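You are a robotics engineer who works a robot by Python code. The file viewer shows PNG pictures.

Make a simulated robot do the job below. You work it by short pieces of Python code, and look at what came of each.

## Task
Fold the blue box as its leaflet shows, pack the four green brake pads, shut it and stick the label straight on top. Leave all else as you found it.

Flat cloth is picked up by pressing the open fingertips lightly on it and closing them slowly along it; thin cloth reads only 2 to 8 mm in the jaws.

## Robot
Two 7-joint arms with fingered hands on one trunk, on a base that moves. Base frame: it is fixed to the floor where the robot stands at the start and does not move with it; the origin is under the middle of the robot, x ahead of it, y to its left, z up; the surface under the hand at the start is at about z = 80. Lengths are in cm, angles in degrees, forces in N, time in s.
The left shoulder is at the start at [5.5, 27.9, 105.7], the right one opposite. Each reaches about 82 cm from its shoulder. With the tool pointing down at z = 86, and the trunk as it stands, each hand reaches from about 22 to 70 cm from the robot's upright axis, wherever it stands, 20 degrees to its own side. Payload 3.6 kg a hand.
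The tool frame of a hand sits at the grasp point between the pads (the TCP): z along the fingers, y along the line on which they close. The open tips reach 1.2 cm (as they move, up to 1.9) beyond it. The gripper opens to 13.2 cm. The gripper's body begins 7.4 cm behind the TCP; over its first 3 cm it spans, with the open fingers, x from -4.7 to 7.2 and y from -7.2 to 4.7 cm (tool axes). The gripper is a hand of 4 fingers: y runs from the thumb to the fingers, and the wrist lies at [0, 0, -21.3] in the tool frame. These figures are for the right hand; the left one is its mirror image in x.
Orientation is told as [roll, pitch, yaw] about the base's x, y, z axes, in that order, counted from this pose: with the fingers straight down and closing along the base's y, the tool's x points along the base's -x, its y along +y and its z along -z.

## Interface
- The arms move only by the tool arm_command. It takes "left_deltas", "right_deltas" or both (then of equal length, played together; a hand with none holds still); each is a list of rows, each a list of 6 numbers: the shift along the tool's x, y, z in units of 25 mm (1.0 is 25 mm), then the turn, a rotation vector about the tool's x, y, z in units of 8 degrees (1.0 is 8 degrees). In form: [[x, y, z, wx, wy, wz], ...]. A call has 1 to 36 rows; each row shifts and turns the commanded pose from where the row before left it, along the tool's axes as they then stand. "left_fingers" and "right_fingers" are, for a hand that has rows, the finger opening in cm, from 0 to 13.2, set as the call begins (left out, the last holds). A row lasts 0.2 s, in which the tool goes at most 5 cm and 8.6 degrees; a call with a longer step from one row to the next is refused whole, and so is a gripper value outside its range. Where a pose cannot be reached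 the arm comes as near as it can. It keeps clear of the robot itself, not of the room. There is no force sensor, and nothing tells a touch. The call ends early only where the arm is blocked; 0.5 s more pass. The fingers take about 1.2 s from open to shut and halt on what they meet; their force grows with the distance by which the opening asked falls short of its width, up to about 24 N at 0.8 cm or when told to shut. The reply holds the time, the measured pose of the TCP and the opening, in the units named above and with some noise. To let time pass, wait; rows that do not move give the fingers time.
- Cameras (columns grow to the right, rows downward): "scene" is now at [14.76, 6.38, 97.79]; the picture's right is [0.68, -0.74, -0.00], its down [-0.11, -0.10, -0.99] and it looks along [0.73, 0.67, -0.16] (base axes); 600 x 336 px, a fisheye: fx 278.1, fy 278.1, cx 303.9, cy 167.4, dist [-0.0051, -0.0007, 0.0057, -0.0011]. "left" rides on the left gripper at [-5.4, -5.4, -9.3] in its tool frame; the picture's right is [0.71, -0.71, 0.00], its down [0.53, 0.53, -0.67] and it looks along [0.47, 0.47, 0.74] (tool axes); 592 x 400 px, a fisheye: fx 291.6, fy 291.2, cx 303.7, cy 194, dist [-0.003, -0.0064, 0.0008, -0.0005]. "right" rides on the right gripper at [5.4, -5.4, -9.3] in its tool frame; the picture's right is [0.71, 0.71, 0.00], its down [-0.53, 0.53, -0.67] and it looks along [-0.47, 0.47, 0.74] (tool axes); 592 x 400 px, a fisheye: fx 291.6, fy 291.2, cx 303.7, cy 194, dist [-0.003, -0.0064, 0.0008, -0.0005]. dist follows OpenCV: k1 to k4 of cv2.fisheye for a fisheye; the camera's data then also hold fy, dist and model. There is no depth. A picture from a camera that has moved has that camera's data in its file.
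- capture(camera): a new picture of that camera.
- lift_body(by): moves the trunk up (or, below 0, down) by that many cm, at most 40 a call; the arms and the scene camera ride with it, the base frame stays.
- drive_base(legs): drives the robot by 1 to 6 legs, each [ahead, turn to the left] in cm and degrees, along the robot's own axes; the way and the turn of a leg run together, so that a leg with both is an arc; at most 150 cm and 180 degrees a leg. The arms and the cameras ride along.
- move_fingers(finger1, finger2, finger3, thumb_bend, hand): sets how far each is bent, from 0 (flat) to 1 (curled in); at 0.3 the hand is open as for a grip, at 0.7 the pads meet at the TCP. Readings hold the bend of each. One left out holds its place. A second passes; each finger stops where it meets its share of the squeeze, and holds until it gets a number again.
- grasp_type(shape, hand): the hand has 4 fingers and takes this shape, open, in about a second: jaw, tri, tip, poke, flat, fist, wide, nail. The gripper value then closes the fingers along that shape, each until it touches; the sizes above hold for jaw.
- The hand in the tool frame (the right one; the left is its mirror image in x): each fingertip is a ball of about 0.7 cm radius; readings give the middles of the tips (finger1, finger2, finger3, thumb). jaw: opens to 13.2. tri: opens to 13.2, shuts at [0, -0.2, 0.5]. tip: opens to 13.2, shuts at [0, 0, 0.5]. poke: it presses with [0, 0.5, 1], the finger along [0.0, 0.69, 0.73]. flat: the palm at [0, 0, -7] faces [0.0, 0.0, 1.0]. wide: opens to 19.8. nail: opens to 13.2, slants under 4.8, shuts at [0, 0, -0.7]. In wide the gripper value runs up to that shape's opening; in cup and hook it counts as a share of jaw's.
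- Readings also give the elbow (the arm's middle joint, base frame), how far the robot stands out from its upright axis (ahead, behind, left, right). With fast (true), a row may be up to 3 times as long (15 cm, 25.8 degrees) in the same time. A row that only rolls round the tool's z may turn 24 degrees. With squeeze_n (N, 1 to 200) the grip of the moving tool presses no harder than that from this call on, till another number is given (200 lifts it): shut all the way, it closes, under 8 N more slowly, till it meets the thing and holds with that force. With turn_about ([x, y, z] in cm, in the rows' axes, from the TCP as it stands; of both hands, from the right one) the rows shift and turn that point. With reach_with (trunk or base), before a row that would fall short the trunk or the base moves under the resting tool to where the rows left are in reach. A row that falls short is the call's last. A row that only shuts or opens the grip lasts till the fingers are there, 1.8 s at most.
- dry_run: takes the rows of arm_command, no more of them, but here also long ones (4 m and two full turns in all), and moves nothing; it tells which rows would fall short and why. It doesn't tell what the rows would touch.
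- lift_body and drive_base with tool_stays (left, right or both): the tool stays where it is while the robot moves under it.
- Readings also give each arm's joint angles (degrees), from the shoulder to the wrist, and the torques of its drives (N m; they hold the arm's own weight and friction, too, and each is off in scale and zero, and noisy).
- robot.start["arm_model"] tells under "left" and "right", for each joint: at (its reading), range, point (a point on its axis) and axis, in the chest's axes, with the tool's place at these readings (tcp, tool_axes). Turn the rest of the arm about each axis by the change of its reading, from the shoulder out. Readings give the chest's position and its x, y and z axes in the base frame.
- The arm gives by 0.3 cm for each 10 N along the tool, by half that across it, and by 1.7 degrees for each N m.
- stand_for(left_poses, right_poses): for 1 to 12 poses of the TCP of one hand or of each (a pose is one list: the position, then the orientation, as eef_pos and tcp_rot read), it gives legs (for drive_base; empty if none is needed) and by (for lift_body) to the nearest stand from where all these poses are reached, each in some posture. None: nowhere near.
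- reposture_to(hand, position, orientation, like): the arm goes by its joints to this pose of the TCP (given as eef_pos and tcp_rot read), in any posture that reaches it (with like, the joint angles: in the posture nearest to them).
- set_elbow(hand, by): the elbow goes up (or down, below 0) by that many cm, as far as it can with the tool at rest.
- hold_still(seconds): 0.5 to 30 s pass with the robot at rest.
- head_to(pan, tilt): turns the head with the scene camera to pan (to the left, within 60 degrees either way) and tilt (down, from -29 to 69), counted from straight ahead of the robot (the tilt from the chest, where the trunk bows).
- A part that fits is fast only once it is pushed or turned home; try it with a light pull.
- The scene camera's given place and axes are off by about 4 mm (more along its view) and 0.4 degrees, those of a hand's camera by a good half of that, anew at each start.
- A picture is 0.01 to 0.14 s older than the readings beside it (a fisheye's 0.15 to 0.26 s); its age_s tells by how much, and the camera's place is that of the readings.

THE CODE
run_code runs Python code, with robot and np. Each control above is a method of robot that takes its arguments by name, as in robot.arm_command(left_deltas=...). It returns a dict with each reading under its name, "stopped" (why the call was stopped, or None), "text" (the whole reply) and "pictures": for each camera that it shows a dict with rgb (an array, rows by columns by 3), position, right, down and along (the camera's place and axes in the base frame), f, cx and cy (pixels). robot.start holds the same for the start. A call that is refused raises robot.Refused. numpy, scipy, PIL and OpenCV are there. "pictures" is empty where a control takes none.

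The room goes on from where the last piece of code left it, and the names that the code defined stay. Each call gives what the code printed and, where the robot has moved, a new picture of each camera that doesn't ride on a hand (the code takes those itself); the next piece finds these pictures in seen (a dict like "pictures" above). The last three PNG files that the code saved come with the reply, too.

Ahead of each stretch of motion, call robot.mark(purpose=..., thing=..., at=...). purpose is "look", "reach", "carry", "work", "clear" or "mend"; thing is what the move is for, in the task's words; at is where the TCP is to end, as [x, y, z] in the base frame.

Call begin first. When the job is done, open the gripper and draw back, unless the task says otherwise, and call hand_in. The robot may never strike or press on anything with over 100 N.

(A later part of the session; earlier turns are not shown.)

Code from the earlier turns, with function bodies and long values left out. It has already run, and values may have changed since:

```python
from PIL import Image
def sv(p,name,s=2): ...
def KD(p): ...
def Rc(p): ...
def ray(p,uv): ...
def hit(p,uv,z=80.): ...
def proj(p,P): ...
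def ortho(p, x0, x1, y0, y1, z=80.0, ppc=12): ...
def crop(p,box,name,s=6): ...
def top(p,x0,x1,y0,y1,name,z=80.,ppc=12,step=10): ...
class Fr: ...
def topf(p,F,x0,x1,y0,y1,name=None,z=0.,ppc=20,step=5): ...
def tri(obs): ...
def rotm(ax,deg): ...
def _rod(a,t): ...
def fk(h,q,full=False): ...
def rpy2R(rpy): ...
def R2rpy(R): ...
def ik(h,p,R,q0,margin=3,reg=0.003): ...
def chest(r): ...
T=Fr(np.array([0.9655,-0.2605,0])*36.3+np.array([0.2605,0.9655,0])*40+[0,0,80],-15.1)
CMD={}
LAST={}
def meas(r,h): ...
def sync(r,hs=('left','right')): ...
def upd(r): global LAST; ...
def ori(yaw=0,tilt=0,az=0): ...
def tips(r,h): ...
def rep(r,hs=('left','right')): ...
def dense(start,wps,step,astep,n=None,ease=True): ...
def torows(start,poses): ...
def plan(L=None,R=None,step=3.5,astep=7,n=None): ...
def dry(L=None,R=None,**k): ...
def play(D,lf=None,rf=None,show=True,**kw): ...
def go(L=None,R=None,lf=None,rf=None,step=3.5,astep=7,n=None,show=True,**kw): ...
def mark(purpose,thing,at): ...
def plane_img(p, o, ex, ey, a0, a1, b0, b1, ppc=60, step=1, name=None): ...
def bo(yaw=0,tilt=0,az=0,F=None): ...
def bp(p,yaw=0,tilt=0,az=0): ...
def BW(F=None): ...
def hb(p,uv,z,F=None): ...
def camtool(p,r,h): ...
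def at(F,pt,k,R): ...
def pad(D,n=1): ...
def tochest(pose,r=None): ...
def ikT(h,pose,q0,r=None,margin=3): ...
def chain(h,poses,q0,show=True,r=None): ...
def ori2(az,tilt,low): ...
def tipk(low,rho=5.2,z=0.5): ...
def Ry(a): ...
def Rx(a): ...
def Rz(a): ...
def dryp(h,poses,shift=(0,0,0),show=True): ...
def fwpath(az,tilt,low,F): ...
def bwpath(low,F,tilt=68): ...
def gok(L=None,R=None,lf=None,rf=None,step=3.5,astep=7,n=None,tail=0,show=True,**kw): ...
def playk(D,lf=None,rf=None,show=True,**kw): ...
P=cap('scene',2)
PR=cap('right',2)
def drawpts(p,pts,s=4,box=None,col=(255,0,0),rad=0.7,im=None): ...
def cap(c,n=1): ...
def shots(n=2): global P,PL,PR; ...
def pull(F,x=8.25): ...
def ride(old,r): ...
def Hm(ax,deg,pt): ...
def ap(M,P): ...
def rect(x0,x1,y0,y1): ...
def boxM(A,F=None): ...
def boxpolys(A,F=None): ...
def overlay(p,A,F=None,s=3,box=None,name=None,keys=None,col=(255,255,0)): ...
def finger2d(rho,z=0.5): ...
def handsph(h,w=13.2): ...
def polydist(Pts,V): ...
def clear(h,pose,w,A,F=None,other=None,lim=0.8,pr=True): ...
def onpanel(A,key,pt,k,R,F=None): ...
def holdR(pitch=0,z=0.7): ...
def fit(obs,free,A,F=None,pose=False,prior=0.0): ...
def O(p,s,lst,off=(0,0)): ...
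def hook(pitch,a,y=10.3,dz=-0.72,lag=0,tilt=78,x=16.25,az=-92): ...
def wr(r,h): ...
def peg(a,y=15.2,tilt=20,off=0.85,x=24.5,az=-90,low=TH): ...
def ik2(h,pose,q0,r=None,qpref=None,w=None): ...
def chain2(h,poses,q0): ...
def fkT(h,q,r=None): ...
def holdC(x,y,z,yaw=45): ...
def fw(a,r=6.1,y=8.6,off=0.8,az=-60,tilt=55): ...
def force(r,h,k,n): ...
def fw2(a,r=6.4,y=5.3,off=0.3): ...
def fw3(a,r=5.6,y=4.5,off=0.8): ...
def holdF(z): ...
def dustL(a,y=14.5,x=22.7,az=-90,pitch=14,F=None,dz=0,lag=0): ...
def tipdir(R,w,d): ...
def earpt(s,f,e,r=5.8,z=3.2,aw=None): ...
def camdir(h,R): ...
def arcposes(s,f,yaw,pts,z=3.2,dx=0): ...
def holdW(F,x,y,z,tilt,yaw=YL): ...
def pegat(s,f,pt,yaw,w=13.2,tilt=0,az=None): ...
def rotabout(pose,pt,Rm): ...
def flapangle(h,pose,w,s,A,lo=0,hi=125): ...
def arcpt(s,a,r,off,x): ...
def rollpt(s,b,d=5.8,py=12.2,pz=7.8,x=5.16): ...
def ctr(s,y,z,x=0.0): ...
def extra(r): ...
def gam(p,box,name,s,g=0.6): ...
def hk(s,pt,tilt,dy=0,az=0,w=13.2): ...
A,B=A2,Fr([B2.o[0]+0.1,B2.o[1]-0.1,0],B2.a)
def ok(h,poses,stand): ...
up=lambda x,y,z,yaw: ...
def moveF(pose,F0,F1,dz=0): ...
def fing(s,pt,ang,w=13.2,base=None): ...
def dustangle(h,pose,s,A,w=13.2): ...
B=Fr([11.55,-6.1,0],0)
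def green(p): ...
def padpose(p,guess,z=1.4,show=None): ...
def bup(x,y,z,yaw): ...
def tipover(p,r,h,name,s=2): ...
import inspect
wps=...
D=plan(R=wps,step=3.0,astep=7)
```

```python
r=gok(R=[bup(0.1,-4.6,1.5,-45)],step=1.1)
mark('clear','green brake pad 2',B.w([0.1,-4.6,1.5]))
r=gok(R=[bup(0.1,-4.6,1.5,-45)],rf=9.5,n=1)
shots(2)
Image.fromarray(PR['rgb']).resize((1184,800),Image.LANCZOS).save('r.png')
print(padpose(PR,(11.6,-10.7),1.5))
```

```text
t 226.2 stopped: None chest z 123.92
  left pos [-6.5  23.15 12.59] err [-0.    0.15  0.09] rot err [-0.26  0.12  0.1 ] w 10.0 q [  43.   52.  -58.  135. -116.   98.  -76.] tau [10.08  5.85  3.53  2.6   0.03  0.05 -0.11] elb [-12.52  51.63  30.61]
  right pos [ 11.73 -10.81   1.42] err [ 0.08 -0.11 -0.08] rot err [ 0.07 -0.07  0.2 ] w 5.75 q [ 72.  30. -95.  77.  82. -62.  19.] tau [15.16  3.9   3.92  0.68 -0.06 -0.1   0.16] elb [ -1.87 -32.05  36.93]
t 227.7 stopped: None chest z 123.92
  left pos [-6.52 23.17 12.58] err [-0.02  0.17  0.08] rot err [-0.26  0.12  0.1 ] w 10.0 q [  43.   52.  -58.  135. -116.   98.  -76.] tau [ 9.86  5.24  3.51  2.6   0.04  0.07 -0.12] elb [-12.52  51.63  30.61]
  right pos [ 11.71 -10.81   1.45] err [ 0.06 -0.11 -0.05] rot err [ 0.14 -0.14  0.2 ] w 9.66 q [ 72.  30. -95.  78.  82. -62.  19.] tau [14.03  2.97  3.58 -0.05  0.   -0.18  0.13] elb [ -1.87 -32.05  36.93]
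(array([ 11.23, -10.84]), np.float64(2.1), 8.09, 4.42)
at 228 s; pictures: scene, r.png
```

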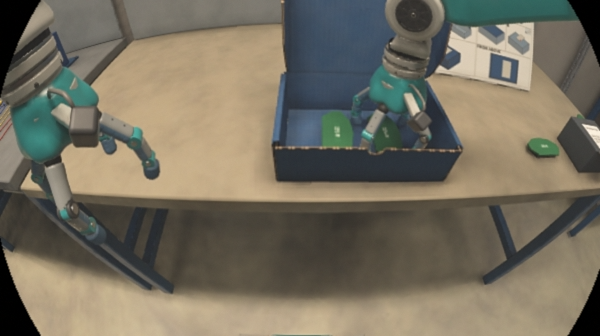

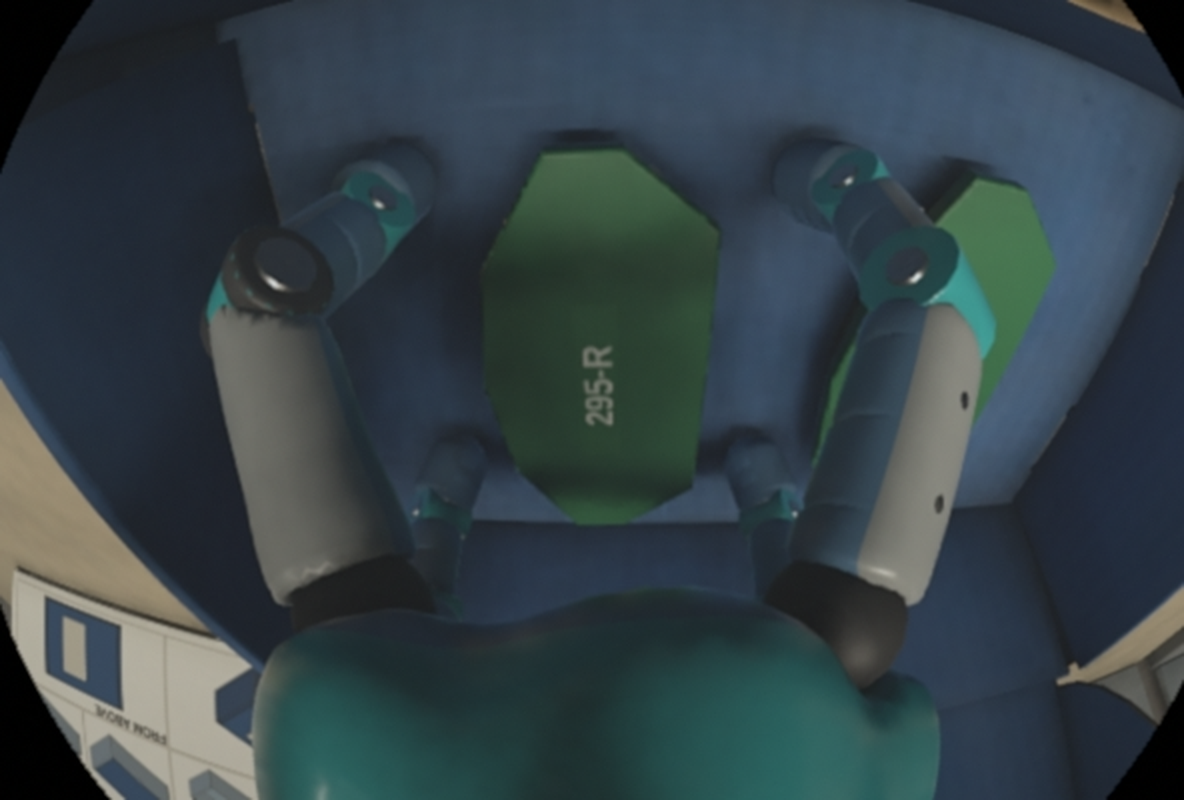

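```python
print(padpose(P,(11,-47.9),1.3))
wps=[bup(0.1,-4.6,8.2,-45),bup(-2.0,-4.8,10.0,-45),bup(-4.8,-8,10.4,-48),bup(-4.8,-17,10.6,-68),up(9.0,-36,10,-105),up(10.6,-45.5,8.8,-127),up(10.9,-47.7,7.0,-131)]
D=plan(R=wps,step=3.6,astep=7.5)
for p in D['right']:
    print(B.l(p[0]).round(1),end=' '); clear('right',p,10.3,A,B,lim=2.0)
dryp('right',D['right']+[up(10.9,-47.7,1.5,-131)])
```

```text
(array([ 10.76, -47.77]), np.float64(-85.6), 10.71, 4.81)
[ 0.1 -4.6  4.9]    inR/f3mid:1.3 inR/thmid:1.3 inR/f3dist:1.4 inR/thdist:1.4 beR/f3mid:1.8 feR/thmid:1.8 topR/f3mid:1.8 topR/thmid:1.8 beR/f3dist:1.9
[ 0.  -4.6  8.3]    dustR/f3mid:1.5 dustR/f3dist:1.6 inR/f3mid:1.8 inR/thmid:1.8 topR/f3mid:1.8 topR/thmid:1.8 inR/f3dist:1.9 inR/thdist:1.9 topR/f3dist:1.9
[-2.5 -5.4 10.1]    dustR/f3mid:1.8 dustR/f3dist:1.9 dustR/f3prox:1.9 front/thdist:1.9
[-4.7 -7.9 10.4]    front/f1dist:1.5 front/thdist:1.6 inR/f3dist:1.6 outR/f3dist:1.6 topR/f3dist:1.6 feR/thdist:1.8 outR/thdist:1.8 inR/thdist:1.9 topR/thdist:1.9
[ -4.8 -11.1  10.5]    front/f1dist:1.6
[ -4.8 -14.3  10.5]    inR/f2dist:1.7 topR/f2dist:1.7 dustR/f2mid:1.9 dustR/f2prox:1.9 front/f1dist:1.9 outR/f2dist:1.9
[ -4.7 -17.4  10.6]    inR/f1dist:1.7 topR/f1dist:1.7 outR/f1dist:1.8 feR/f1dist:2.0
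[ -4.3 -19.8  10.5]    
[ -3.9 -22.3  10.4]    
[ -3.4 -24.8  10.2]    
[ -3.  -27.3  10.1]    
[ -2.6 -29.7  10. ]    
[ -2.1 -32.8   9.6]    
[ -1.5 -35.8   9.2]    
[ -1.  -38.9   8.9]    
[ -0.7 -41.6   7. ]    
every row is in reach
at 228 s; pictures: scene
```

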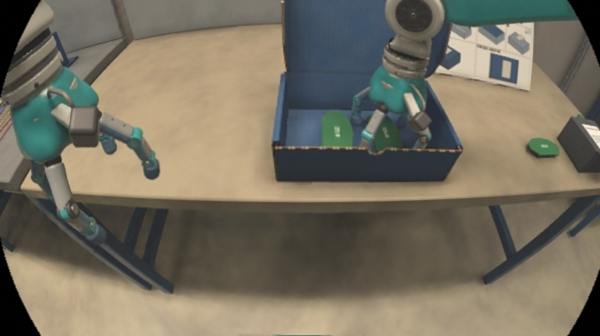

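```python
mark('reach','green brake pad 3',[10.9,-47.8,1.55])
r=playk(D)
shots(3)
Image.fromarray(PR['rgb']).resize((1184,800),Image.LANCZOS).save('r.png')
print(padpose(PR,(11,-47.9),1.3,'pp.png'))
PD3=PR
```

```text
t 231.4 stopped: None chest z 123.88
  left pos [-6.48 23.16 12.64] err [0.02 0.16 0.14] rot err [-0.26  0.12  0.1 ] w 10.0 q [  43.   52.  -58.  135. -116.   98.  -76.] tau [ 9.88  5.15  3.51  2.46  0.04  0.05 -0.12] elb [-12.61  51.39  31.01]
  right pos [ 11.21 -47.69   6.91] err [ 0.31  0.01 -0.09] rot err [0.34 0.24 0.  ] w 9.67 q [ 63.  72. -91.  75. 100. -58.  54.] tau [10.94  7.49  3.39 -0.91 -0.09 -0.03  0.11] elb [-13.42 -50.64  43.5 ]
(array([ 11.23, -48.72]), np.float64(-87.2), 10.23, 4.65)
at 231 s; pictures: scene, r.png, pp.png
```

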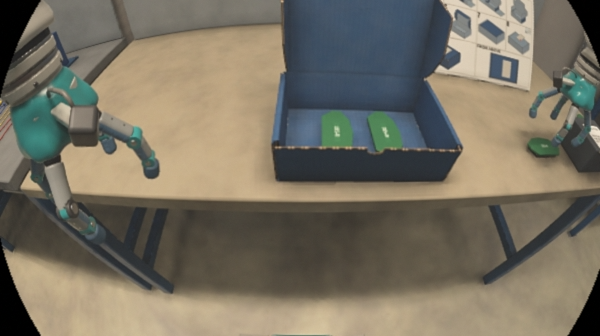

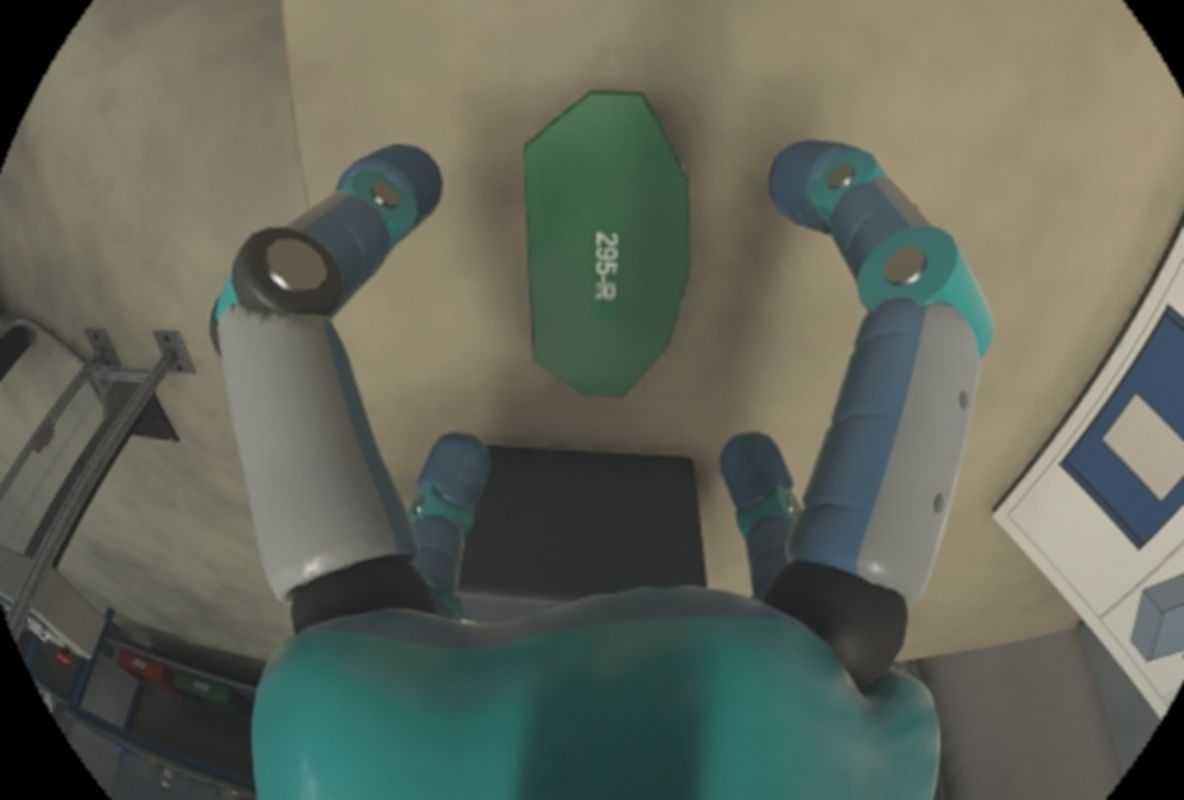

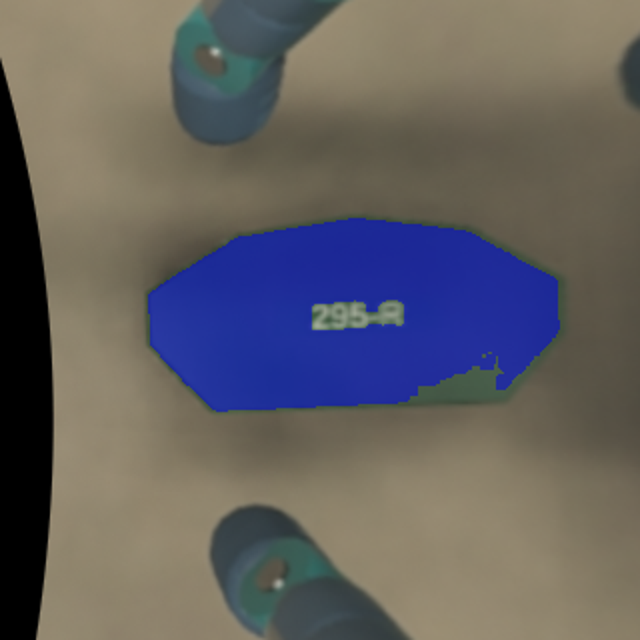

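```python
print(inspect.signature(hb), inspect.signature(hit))
print([T.l(hit(PR,u/2,v/2,T.w([0,0,0])[2])) if False else None for u,v in [(490,447)]])
g=up(11.05,-48.7,1.6,-133.2)
r=gok(R=[up(11.0,-48.6,4.5,-133),g],step=2.0)
r=gok(R=[g],rf=0,n=1)
shots(2)
Image.fromarray(PR['rgb']).resize((1184,800),Image.LANCZOS).save('r.png')
print(tips(r,'right').round(2))
```

```text
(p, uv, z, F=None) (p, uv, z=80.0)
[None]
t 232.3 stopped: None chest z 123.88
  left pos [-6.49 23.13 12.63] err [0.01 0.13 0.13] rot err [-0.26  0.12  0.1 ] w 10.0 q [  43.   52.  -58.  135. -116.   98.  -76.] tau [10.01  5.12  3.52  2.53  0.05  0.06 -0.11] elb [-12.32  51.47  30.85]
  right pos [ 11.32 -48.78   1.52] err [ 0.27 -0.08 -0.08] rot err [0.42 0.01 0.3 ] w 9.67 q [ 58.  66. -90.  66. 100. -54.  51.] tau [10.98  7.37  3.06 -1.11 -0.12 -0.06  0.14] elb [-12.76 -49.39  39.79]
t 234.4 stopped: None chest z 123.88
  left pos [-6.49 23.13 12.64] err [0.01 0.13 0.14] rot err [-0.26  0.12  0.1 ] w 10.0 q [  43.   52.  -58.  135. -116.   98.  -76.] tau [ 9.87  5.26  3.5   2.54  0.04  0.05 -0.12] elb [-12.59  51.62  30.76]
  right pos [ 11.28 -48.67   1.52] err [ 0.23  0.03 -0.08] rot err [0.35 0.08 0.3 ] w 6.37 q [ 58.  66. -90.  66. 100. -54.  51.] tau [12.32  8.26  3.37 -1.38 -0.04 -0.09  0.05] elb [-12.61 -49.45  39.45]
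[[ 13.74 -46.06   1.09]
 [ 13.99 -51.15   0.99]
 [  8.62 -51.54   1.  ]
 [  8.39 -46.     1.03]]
at 234 s; pictures: scene, r.png
```

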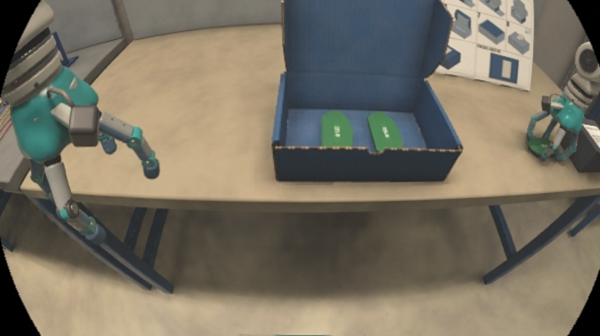

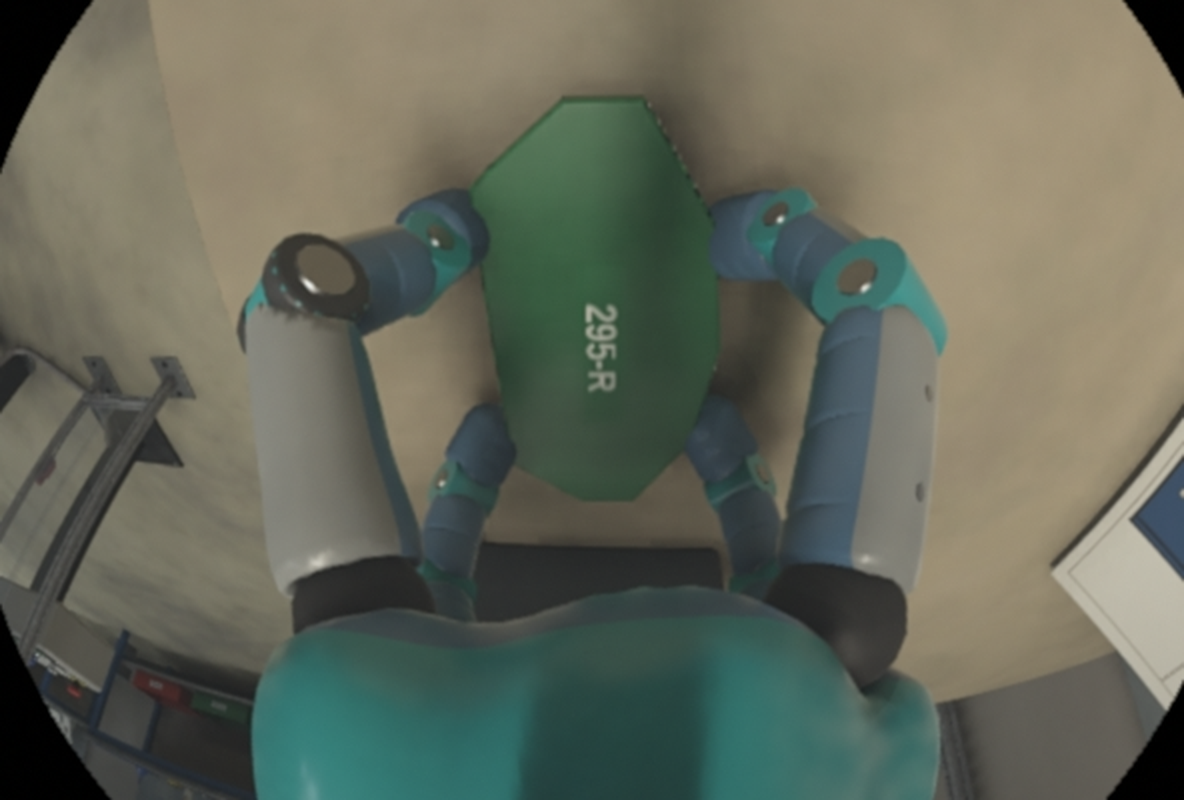

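```python
wps=[up(10.9,-48.0,5.5,-131),up(10.3,-43,10,-115),up(9,-33,11,-80),bup(-3.7,-17,11.2,-52),bup(-3.7,-7.5,11.2,-47),bup(-1.8,-1.5,11.0,-47),bup(0.5,2.7,9.0,-47),bup(0.7,3.1,5.0,-47)]
D=plan(R=wps,step=3.3,astep=7.5)
for p in D['right']:
    print(B.l(p[0]).round(1),end=' '); clear('right',p,6.4,A,B,lim=2.0)
okk=dryp('right',D['right']+[bup(0.7,3.1,2.9,-47)])
if okk:
    mark('carry','green brake pad 3',B.w([0.7,3.1,3.0]))
    r=playk(D)
    shots(2)
    Image.fromarray(PR['rgb']).resize((1184,800),Image.LANCZOS).save('r.png')
    Image.fromarray(P['rgb']).resize((1200,672),Image.LANCZOS).save('s.png')
```

```text
[ -0.6 -42.    4.7]    
[ -0.9 -40.2   7. ]    
[ -1.1 -37.9   9.1]    
[ -1.4 -35.8  10.1]    
[ -1.7 -33.7  10.3]    
[ -1.9 -31.6  10.5]    
[ -2.2 -29.6  10.7]    
[ -2.5 -27.5  10.9]    
[ -2.8 -25.1  11. ]    
[ -3.1 -22.5  11.1]    
[ -3.4 -19.9  11.1]    
[ -3.7 -17.4  11.2]    
[ -3.7 -14.3  11.2]    dustR/f2prox:1.5 dustR/f2mid:1.6
[ -3.7 -11.1  11.2]    
[-3.7 -7.9 11.2]    dustR/f3prox:2.0
[-2.9 -4.9 11.1]    
[-1.9 -1.8 11. ]    
[-0.5  0.8  9.9]    
[0.5 2.8 8.2]    
[0.7 3.1 5. ]    
every row is in reach
t 238.9 stopped: None chest z 123.56
  left pos [-6.49 23.13 12.6 ] err [0.01 0.13 0.1 ] rot err [-0.29  0.21  0.1 ] w 10.0 q [  43.   52.  -58.  135. -116.   98.  -76.] tau [10.26  5.34  3.62  2.67  0.07  0.06 -0.12] elb [-12.14  51.26  30.71]
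  right pos [12.29 -3.    5.15] err [0.04 0.   0.15] rot err [ 0.14 -0.    0.1 ] w 6.4 q [ 77.  21. -92.  71.  85. -67.  24.] tau [15.14  3.91  4.29 -0.23 -0.08 -0.05  0.1 ] elb [ -0.93 -26.28  37.96]
at 239 s; pictures: scene, r.png, s.png
```

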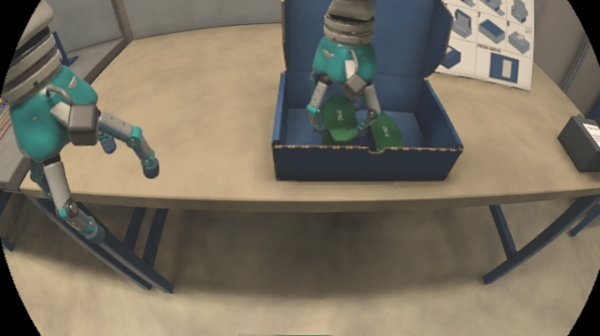

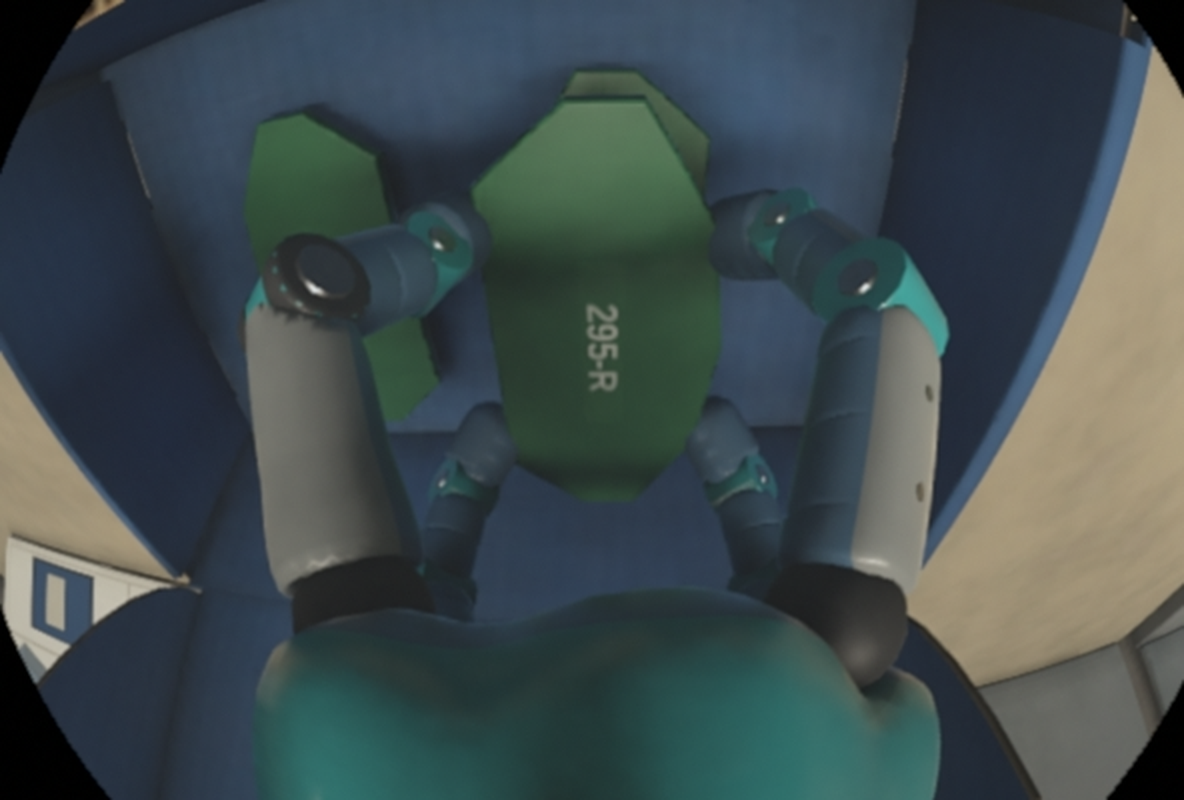

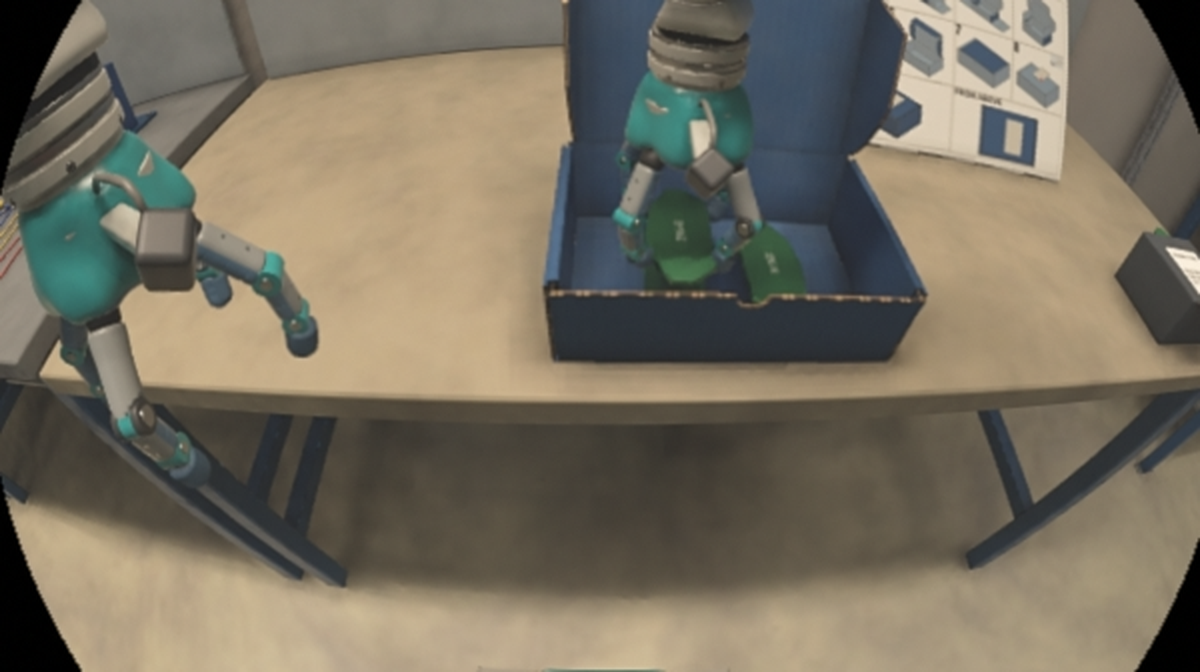

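```python
for uv,z in (((575,71),1.5),((638,71),1.5),((708,138),1.5),((563,99),4.9),((645,99),4.9),((473,188),4.9),((586,497),4.9),((636,498),4.9)):
    print(uv, T.l(hit(PR,(uv[0]/2-.25,uv[1]/2-.25),T.w([0,0,z])[2])).round(2))
```

```text
(575, 71) [[ 7.02 -3.41  1.5 ]]
(638, 71) [[ 7.06 -2.05  1.5 ]]
(708, 138) [[ 8.66 -0.47  1.5 ]]
(563, 99) [[ 6.86 -3.43  4.9 ]]
(645, 99) [[ 6.91 -2.1   4.9 ]]
(473, 188) [[ 8.36 -5.13  4.9 ]]
(586, 497) [[17.1  -3.62  4.9 ]]
(636, 498) [[17.19 -2.28  4.9 ]]
at 239 s; pictures: none, as the robot has not moved
```

```python
g=bup(0.8,3.2,3.03,-47)
r=gok(R=[g],step=1.0)
mark('clear','green brake pad 3',B.w([0.8,3.2,3.0]))
r=gok(R=[g],rf=9.5,n=1)
shots(2)
Image.fromarray(PR['rgb']).resize((1184,800),Image.LANCZOS).save('r.png')
```

```text
t 239.8 stopped: None chest z 123.56
  left pos [-6.5  23.14 12.64] err [-0.    0.14  0.14] rot err [-0.26  0.12  0.1 ] w 10.0 q [  43.   52.  -58.  135. -116.   98.  -76.] tau [ 9.68  5.62  3.48  2.49  0.02  0.05 -0.1 ] elb [-12.14  51.26  30.71]
  right pos [12.44 -2.81  3.26] err [0.09 0.09 0.23] rot err [ 0.14 -0.    0.3 ] w 6.4 q [ 75.  19. -92.  68.  84. -66.  22.] tau [12.77  3.05  2.55 -0.4   0.07 -0.36  0.03] elb [ -1.48 -25.55  36.85]
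t 241.2 stopped: None chest z 123.56
  left pos [-6.49 23.13 12.63] err [0.01 0.13 0.13] rot err [-0.26  0.12  0.1 ] w 10.0 q [  43.   52.  -58.  135. -116.   98.  -76.] tau [ 9.83  5.21  3.48  2.58  0.04  0.06 -0.11] elb [-12.14  51.26  30.71]
  right pos [12.41 -2.93  3.11] err [ 0.06 -0.03  0.08] rot err [ 0.28 -0.01  0.1 ] w 9.42 q [ 75.  19. -92.  67.  84. -66.  22.] tau [14.12  2.58  3.58 -0.39 -0.04 -0.14  0.11] elb [ -1.16 -25.37  36.52]
at 241 s; pictures: scene, r.png
```

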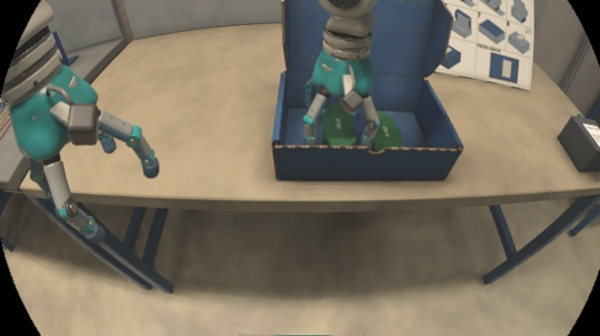

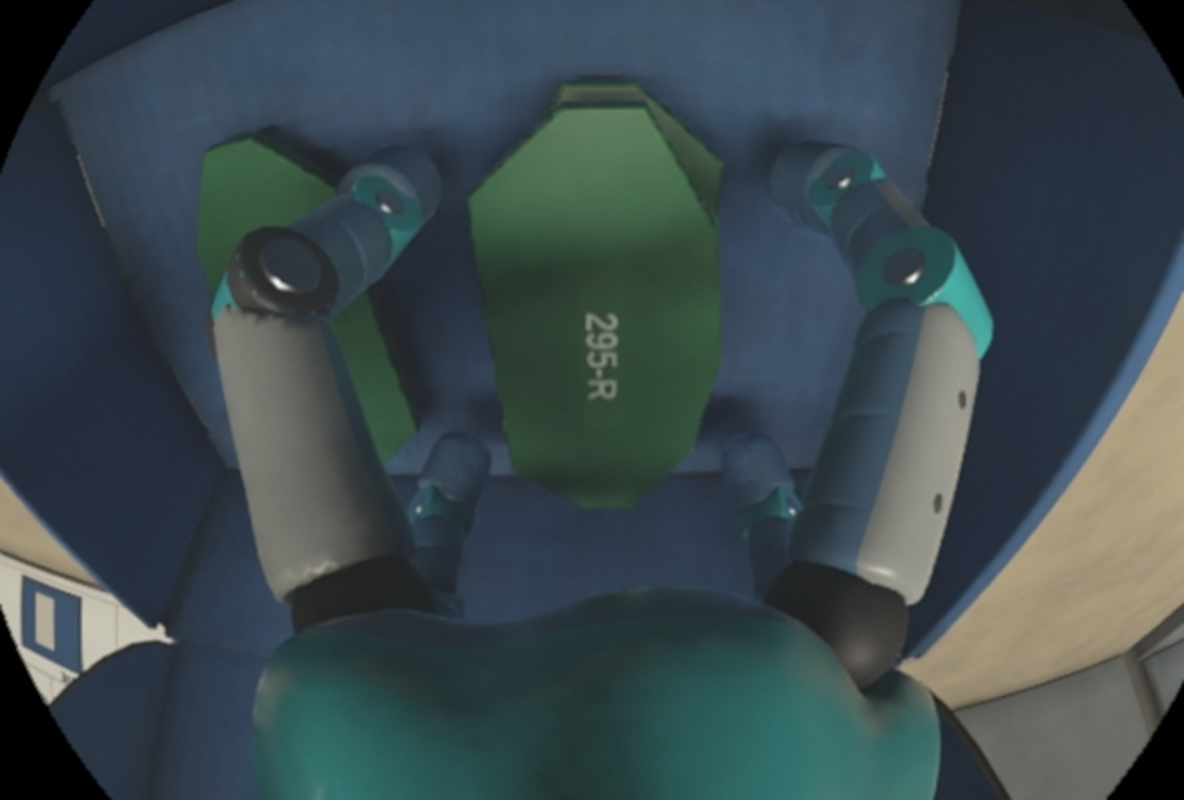

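```python
def hz(x,y,z,pitch,roll,az=0):
    """fingers toward azimuth az, pitched down by pitch; roll = yaw of the upright pose it came from"""
    return (np.array([x,y,z],float),ori(roll+az,90-pitch,az))
for st in [(-31,-20),(-32,-21),(-33,-22),(-30,-18),(-28,-18),(-33,-24)]:
    print(st)
    print('  pad4 ',ok('right',[up(10,-50,14,-50),up(19.85,-77.85,8,-54),up(19.85,-77.85,1.5,-54)],st))
    print('  place',ok('right',[bup(-3,-17,11,-45),bup(0.15,-4.75,3.0,-43)],st))
    print('  tuck ',ok('right',[bup(0,-3,33,-45),bup(9.9,-3,32,-45),bup(9.9,-3,24.5,-45),hz(20.8,-9,24.2,45,-45),hz(20.2,-9,23.2,-15,-45)],st))
    for roll in (-45,45,135):
        print('  label',roll,ok('right',[up(0,-40,14,roll),hz(-2,-63.3,7.5,10,roll),hz(2.5,-63.3,7.5,0,roll),hz(0,-63.3,14,0,roll),hz(7,-8,12,25,roll)],st))
```

```text
(-31, -20)
  pad4  ok
  place ok
  tuck  right hand would fall short: row 2, 3, 4, 5 (row 2: the arm would meet the robot's body; short by 7.7 cm and 0.0 degrees; the last pose is in reach with the trunk moved b
  label -45 right hand would fall short: row 2, 3, 4, 5 (row 2: joint 4 at its end (1 is at the shoulder); short by 19.1 cm and 63.0 degrees; the last pose is in reach with the trunk
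  label 45 right hand would fall short: row 2, 3, 4, 5 (row 2: joint 4 at its end (1 is at the shoulder); short by 19.1 cm and 63.0 degrees; the last pose is in reach with the trunk
  label 135 right hand would fall short: row 1, 2, 3, 4, 5 (row 1: joint 6, 7 at its end (1 is at the shoulder); short by 4.3 cm and 30.0 degrees; the last pose is in reach with the 
(-32, -21)
  pad4  ok
  place right hand would fall short: row 2 (row 2: the arm would meet the robot's body; short by 1.2 cm and 0.0 degrees; the last pose is in reach with the trunk moved by -10.0 c
  tuck  right hand would fall short: row 1, 2, 3, 4, 5 (row 1: the arm would meet the robot's body; short by 0.8 cm and 0.0 degrees; the last pose is in reach with the trunk move
  label -45 right hand would fall short: row 2, 3, 4, 5 (row 2: joint 4 at its end (1 is at the shoulder); short by 17.9 cm and 59.0 degrees; the last pose is in reach with the trunk
  label 45 right hand would fall short: row 2, 3, 4, 5 (row 2: joint 4 at its end (1 is at the shoulder); short by 17.9 cm and 59.0 degrees; the last pose is in reach with the trunk
  label 135 right hand would fall short: row 1, 2, 5 (row 1: joint 6, 7 at its end (1 is at the shoulder); short by 4.0 cm and 30.0 degrees; the last pose is in reach with the trunk 
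(-33, -22)
  pad4  ok
  place right hand would fall short: row 2 (row 2: the arm would meet the robot's body; short by 2.8 cm and 0.0 degrees; the last pose is in reach with the trunk moved by -15.0 c
  tuck  right hand would fall short: row 1, 2, 3, 4, 5 (row 1: the arm would meet the robot's body; short by 3.2 cm and 0.0 degrees; the last pose is in reach with the trunk move
  label -45 right hand would fall short: row 2, 5 (row 2: joint 4 at its end (1 is at the shoulder); short by 16.7 cm and 55.0 degrees; the last pose is in reach with the trunk moved
  label 45 right hand would fall short: row 2, 5 (row 2: joint 4 at its end (1 is at the shoulder); short by 16.6 cm and 55.0 degrees; the last pose is in reach with the trunk moved
  label 135 right hand would fall short: row 1, 2, 5 (row 1: joint 6, 7 at its end (1 is at the shoulder); short by 3.8 cm and 29.0 degrees; the last pose is in reach with the trunk 
(-30, -18)
  pad4  ok
  place ok
  tuck  right hand would fall short: row 2, 3 (row 2: the arm would meet the robot's body; short by 3.0 cm and 0.0 degrees; another posture of the arm reaches the last pose; with
  label -45 right hand would fall short: row 2, 3, 4, 5 (row 2: joint 4 at its end (1 is at the shoulder); short by 20.5 cm and 68.0 degrees; the last pose is in reach with the trunk
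  label 45 right hand would fall short: row 2, 3, 4, 5 (row 2: joint 4 at its end (1 is at the shoulder); short by 20.5 cm and 68.0 degrees; the last pose is in reach with the trunk
  label 135 right hand would fall short: row 1, 2, 3, 4, 5 (row 1: joint 6, 7 at its end (1 is at the shoulder); short by 4.5 cm and 30.0 degrees; the last pose is in reach with the 
(-28, -18)
  pad4  ok
  place ok
  tuck  right hand would fall short: row 2, 3, 5 (row 2: the arm would meet the robot's body; short by 1.1 cm and 0.0 degrees; another posture of the arm reaches the last pose; w
  label -45 right hand would fall short: row 2, 3, 4, 5 (row 2: joint 4 at its end (1 is at the shoulder); short by 22.5 cm and 74.0 degrees; the last pose is in reach with the trunk
  label 45 right hand would fall short: row 2, 3, 4, 5 (row 2: joint 4 at its end (1 is at the shoulder); short by 22.3 cm and 74.0 degrees; the last pose is in reach with the trunk
  label 135 right hand would fall short: row 1, 2, 3, 4, 5 (row 1: joint 6, 7 at its end (1 is at the shoulder); short by 5.1 cm and 32.0 degrees; the last pose is in reach with the 
(-33, -24)
  pad4  ok
  place right hand would fall short: row 2 (row 2: the arm would meet the robot's body; short by 4.5 cm and 1.0 degrees; the last pose is in reach with the trunk moved by -50.0 c
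  tuck  right hand would fall short: row 1, 2, 3, 4, 5 (row 1: the arm would meet the robot's body; short by 6.3 cm and 0.0 degrees; the last pose is in reach with the trunk move
  label -45 right hand would fall short: row 2, 5 (row 2: joint 4 at its end (1 is at the shoulder); short by 16.7 cm and 55.0 degrees; the last pose is in reach with the trunk moved
  label 45 right hand would fall short: row 2, 5 (row 2: joint 4 at its end (1 is at the shoulder); short by 16.5 cm and 55.0 degrees; the last pose is in reach with the trunk moved
  label 135 right hand would fall short: row 1, 2, 3, 4, 5 (row 1: joint 6, 7 at its end (1 is at the shoulder); short by 3.8 cm and 31.0 degrees; the last pose is in reach with the
at 241 s; pictures: scene
```

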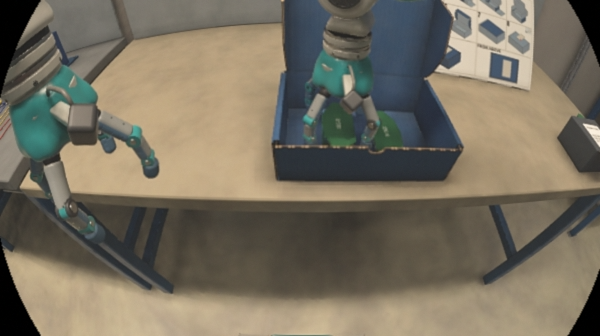

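```python
def sft(ps,st):
    dz=st[2] if len(st)>2 else 0
    sh=np.array([-35.5-st[0],2.96-st[1],-dz]); return [(np.array(p,float)+sh,R) for p,R in ps]
def okk(h,poses,st,n=330):
    t=robot.dry_run(**{h+'_deltas':torows(CMD[h],sft(poses,st))})['text'].split('\n')[0]
    return 'ok' if t.startswith('every row') else t[23:n]
qR=LAST['right_joint angles']; qL=LAST['left_joint angles']
for st in [(-31,-20,0),(-31,-20,-10),(-40,-15,-10)]:
    print(st)
    ps=[up(5,-45,14,-45),hz(3,-58,12,45,-45),hz(-2,-63.3,7.5,10,-45),hz(2.5,-63.3,7.5,0,-45),hz(0,-63.3,14,0,-45),hz(5,-35,16,15,-45),hz(7,-8,12,25,-45)]
    chain2('right',sft(ps,st),qR)
    print(okk('right',ps,st))
```

```text
(-31, -20, 0)
    [ 73.  65. -87. 124.  79. -71.  30.] err 0.00 elb [ -9. -47.  45.]
    [ -1.  86. -42. 141.   2. -54.  40.] err 0.00 elb [-32. -57.  39.]
    [-13.  77. -60. 117. -81. -64.  93.] err 0.00 elb [-37. -55.  34.]
    [ -9.  68. -57. 107. -89. -64.  98.] err 0.00 elb [-36. -54.  30.]
    [-16.  79. -54. 122. -85. -68.  94.] err 0.00 elb [-37. -56.  36.]
    [ -5.  23. -54. 133. -54. -67.  15.] err 0.00 elb [-35. -36.  14.]
    [ 27. -16. -72.  82. -45. -90.  31.] err 0.00 elb [-21. -13.  17.]
hort: row 7 (row 7: the arm would meet the robot's body; short by 2.3 cm and 1.0 degrees; the last pose is in reach with the trunk moved by -35.0 cm; with reach_with the robot looks for a place from which the rows are in reach)
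(-31, -20, -10)
    [ 88.  72. -86. 127.  95. -76.  27.] err 0.00 elb [-11. -48.  52.]
    [ 112.  110. -147.  144.   17.  -36.   44.] err 3.17 elb [-31. -55.  53.]
    [ 10.  97. -87. 137. -73. -75.  93.] err 0.00 elb [-31. -57.  45.]
    [ -7.  86. -59. 127. -77. -69.  92.] err 0.00 elb [-34. -57.  39.]
    [-20.  99. -48. 140. -75. -74.  93.] err 0.00 elb [-35. -57.  46.]
    [-36. -23. -41. 144. -34. -44. -52.] err 0.62 elb [-46. -11.  19.]
    [ 31. -20. -65.  94. -44. -99.  17.] err 0.00 elb [-19. -11.  19.]
hort: row 2, 3, 4, 5, 6, 7 (row 2: joint 4 at its end (1 is at the shoulder); short by 7.6 cm and 26.0 degrees; the last pose is in reach with the trunk moved by -25.0 cm; with reach_with the robot looks for a place from which the rows are in reach)
(-40, -15, -10)
    [ 86.  70. -86. 106.  98. -78.   7.] err 0.00 elb [-10. -47.  51.]
    [ 35. 102. -58. 133.  34. -40.  32.] err 0.00 elb [-28. -56.  50.]
    [ -2.  95. -55. 124. -65. -55.  98.] err 0.00 elb [-32. -57.  44.]
    [ -2.  83. -48. 113. -73. -53.  99.] err 0.00 elb [-32. -56.  37.]
    [-10.  96. -41. 126. -67. -58. 100.] err 0.00 elb [-33. -57.  45.]
    [ 13.  27. -36. 139. -24. -78.   2.] err 0.00 elb [-24. -38.  16.]
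    [ 43.  -6. -59.  95. -27. -95.  21.] err 0.00 elb [-12. -17.  22.]
ok
at 241 s; pictures: scene
```

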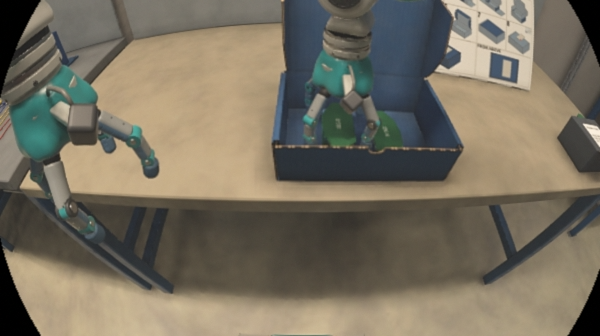

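```python
def bh(x,y,z,pitch,roll,az=0):
    return (B.w([x,y,z]),B.R@ori(roll+az,90-pitch,az))
tasks={
 'pad4':('right',[up(10,-50,14,-50),up(19.85,-77.85,8,-54),up(19.85,-77.85,1.5,-54)]),
 'place':('right',[bup(-3,-17,11,-45),bup(0.15,-4.75,3.0,-43)]),
 'supp':('right',[bup(-3,-5,12,-45),bh(-3,-4,15,45,-45,10),bh(2,-3.5,18.5,5,-45,20),bh(8.3,-2,19,0,-45,20)]),
 'lidL':('left',[bup(0,20,25,-45),bup(15.7,18,31,-45),bup(15.7,0,29.2,-45),bh(8,0,26,90,-45),bh(-1,0,19,70,-45),bh(-4.5,0,12.5,55,-45),bup(-2,0,9,-45)]),
 'label':('right',[up(5,-45,14,-45),hz(3,-58,12,45,-45),hz(-2,-63.3,7.5,10,-45),hz(2.5,-63.3,7.5,0,-45),hz(0,-63.3,14,0,-45),hz(5,-35,16,15,-45),hz(7,-8,12,25,-45)]),
}
for st in [(-31,-20,0),(-30,-18,0),(-31,-18,-5),(-33,-18,-8),(-33,-16,-12),(-31,-15,-8),(-34,-17,-15)]:
    print(st)
    for k,(h,ps) in tasks.items(): print('   ',k,okk(h,ps,st,130))
```

```text
(-31, -20, 0)
    pad4 ok
    place ok
    supp ok
    lidL ok
    label hort: row 7 (row 7: the arm would meet the robot's body; short by 2.3 cm and 1.0 degrees; the last pose is 
(-30, -18, 0)
    pad4 ok
    place ok
    supp ok
    lidL ok
    label hort: row 7 (row 7: the arm would meet the robot's body; short by 2.1 cm and 1.0 degrees; the last pose is 
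(-31, -18, -5)
    pad4 ok
    place ok
    supp ok
    lidL ok
    label hort: row 2, 6, 7 (row 2: joint 4 at its end (1 is at the shoulder); short by 3.3 cm and 12.0 degrees; the 
(-33, -18, -8)
    pad4 ok
    place ok
    supp ok
    lidL ok
    label hort: row 6, 7 (row 6: joint 4 at its end (1 is at the shoulder); short by 18.9 cm and 10.0 degrees; anothe
(-33, -16, -12)
    pad4 ok
    place ok
    supp ok
    lidL ort: row 3 (row 3: the arm is stretched; short by 2.3 cm and 0.0 degrees; another posture of the arm reache
    label hort: row 6, 7 (row 6: joint 4 at its end (1 is at the shoulder); short by 22.8 cm and 12.0 degrees; anothe
(-31, -15, -8)
    pad4 ok
    place ok
    supp ok
    lidL ok
    label hort: row 6, 7 (row 6: joint 4 at its end (1 is at the shoulder); short by 18.1 cm and 10.0 degrees; anothe
(-34, -17, -15)
    pad4 ok
    place ok
    supp ok
    lidL ort: row 2, 3 (row 2: the arm is stretched; short by 0.5 cm and 0.0 degrees; another posture of the arm rea
    label hort: row 6, 7 (row 6: joint 4 at its end (1 is at the shoulder); short by 25.0 cm and 14.0 degrees; anothe
at 241 s; pictures: scene
```

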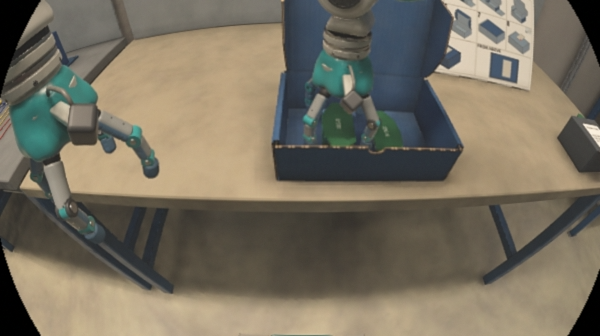

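```python
for uv in ((100,345),(175,355),(150,430),(60,620),(150,700)):
    print(uv,T.l(hit(PD3,(uv[0]/2,uv[1]/2),0.0)).round(0))
qR=LAST['right_joint angles']; qL=LAST['left_joint angles']
Lp=[up(-5,24,22,-62),up(-2,26,33,-50)]
Rp=[bup(0.8,3.2,8.6,-47),bup(-1.5,2,11,-47),bup(-5.0,-3,12,-47),bup(-8,-12,13.5,-50),up(0,-26,14.5,-52)]
print('L'); chain2('left',Lp,qL); print('R'); chain2('right',Rp,qR)
D=plan(L=Lp,R=Rp,step=3.5)
for p in D['right']:
    print(B.l(p[0]).round(1),end=' '); clear('right',p,9.5,A,B,lim=2.0)
print(robot.dry_run(**{h+'_deltas':torows(CMD[h],d) for h,d in D.items()})['text'][:600])
```

```text
(100, 345) [[-128. -120.  -80.]]
(175, 355) [[ -97. -123.  -80.]]
(150, 430) [[-125. -154.  -80.]]
(60, 620) [[-444. -434.  -80.]]
(150, 700) [[-487. -657.  -80.]]
L
    [ 83.  67. -82. 138. -91.  78. -64.] err 0.00 elb [-9. 52. 49.]
    [104.  75. -86. 130. -69.  81. -67.] err 0.00 elb [-13.  53.  58.]
R
    [ 78.  23. -87.  74.  84. -72.  24.] err 0.00 elb [ -1. -27.  39.]
    [ 80.  28. -88.  85.  85. -73.  30.] err 0.00 elb [ -1. -30.  41.]
    [ 80.  39. -89. 100.  83. -72.  35.] err 0.00 elb [ -2. -35.  43.]
    [ 76.  56. -88. 115.  81. -72.  35.] err 0.00 elb [ -6. -44.  44.]
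    [ 70.  73. -84. 125.  80. -71.  30.] err 0.00 elb [-13. -50.  46.]
[0.8 3.2 6.4]    
[0.1 2.8 9.4]    
[-2.1  1.2 11.2]    
[-4.  -1.5 11.7]    
[-5.5 -4.4 12.2]    
[-6.5 -7.6 12.8]    
[ -7.6 -10.7  13.3]    
[ -8.8 -13.8  13.7]    
[-10.2 -16.9  14.1]    
[-11.6 -19.9  14.5]    
every row is in reach
left fingertips at the last pose, as now bent (base frame): [[52.7, 49.8, 112.5], [55.5, 57.4, 112.5], [47.9, 60.1, 112.5], [45.2, 52.5, 112.5]]
right fingertips at the last pose, as now bent (base frame): [[36.7, 9.0, 94.0], [43.9, 6.2, 94.0], [40.9, -1.0, 94.0], [33.8, 1.9, 94.0]]
at 241 s; pictures: scene
```

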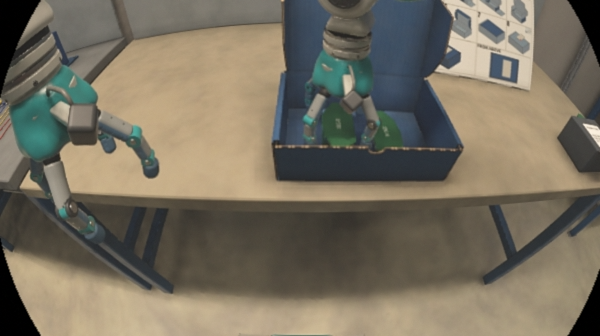

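```python
Lp=[up(-5,24,21,-62),up(-2,26,31.5,-50)]
mark('clear','green brake pad 3',[0,-26,14.5])
r=gok(L=Lp,R=Rp,step=3.6)
shots(1)
old={h:meas(LAST,h) for h in CMD}
mark('reach','green brake pad 4',[4.5,-48.3,14.5])
r=upd(robot.drive_base(legs=[[0,-78.6],[22.7,0],[0,78.6]]))
print(r['text'][:500]); ride(old,r); rep(r)
xy=r['robot x, y, heading']; print(T.l([xy[0],xy[1],0]),xy[2])
shots(3)
Image.fromarray(P['rgb']).resize((1200,672),Image.LANCZOS).save('s.png')
```

```text
t 243.7 stopped: None chest z 123.65
  left pos [-2.07 26.27 31.38] err [-0.07  0.27 -0.12] rot err [-0.35  0.1   0.3 ] w 10.0 q [ 72.  67. -49. 130. -78. 101. -60.] tau [11.79  4.69  3.86 -0.38  0.01  0.14 -0.15] elb [-10.14  53.52  47.02]
  right pos [  0.11 -26.08  14.62] err [ 0.11 -0.08  0.12] rot err [0.44 0.09 0.2 ] w 9.43 q [ 77.  73. -94. 126.  82. -66.  31.] tau [10.02  3.43  3.6   0.01  0.11 -0.23  0.12] elb [-12.23 -49.7   48.25]
time: 252.8
left_eef_pos: [48.09, 31.09, 111.59]
left_tcp_rot: [-0.1, -0.3, -64.4]
left_gripper_width: 10.0
left_shape: jaw
left_bend: [0.39, 0.39, 0.39, 0.4]
left_fingertips: [[-5.63, -0.04, 0.51], [-0.05, 5.65, 0.45], [5.71, 0.03, 0.48], [0.0, -5.7, 0.46]]
left_joint angles: [71.6, 66.9, -48.7, 130.4, -78.3, 100.9, -60.1]
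left_joint torques: [10.77, 4.85, 3.74, -0.02, -0.03, -0.02, -0.12]
left_elbow: [47.29, 59.25, 126.75]
right_eef_pos: [37.09, -20.05, 94.64]
right_tcp_rot: [0.2, 0.3, -66.4]

t 252.8 stopped: None chest z 123.78
  left pos [ 2.03  2.54 31.59] err [-0.07  0.27  0.09] rot err [-0.29 -0.12  0.7 ] w 10.0 q [ 72.  67. -49. 130. -78. 101. -60.] tau [10.77  4.85  3.74 -0.02 -0.03 -0.02 -0.12] elb [-6.08 29.52 46.75]
  right pos [  4.73 -49.7   14.64] err [ 0.11 -0.08  0.14] rot err [0.36 0.03 0.7 ] w 9.43 q [ 77.  73. -94. 125.  82. -66.  31.] tau [ 9.48  3.94  3.54 -0.51 -0.07 -0.08  0.15] elb [ -6.9  -73.54  48.28]
[-31.27 -21.09 -80.  ] -14.6
at 253 s; pictures: scene, s.png
```

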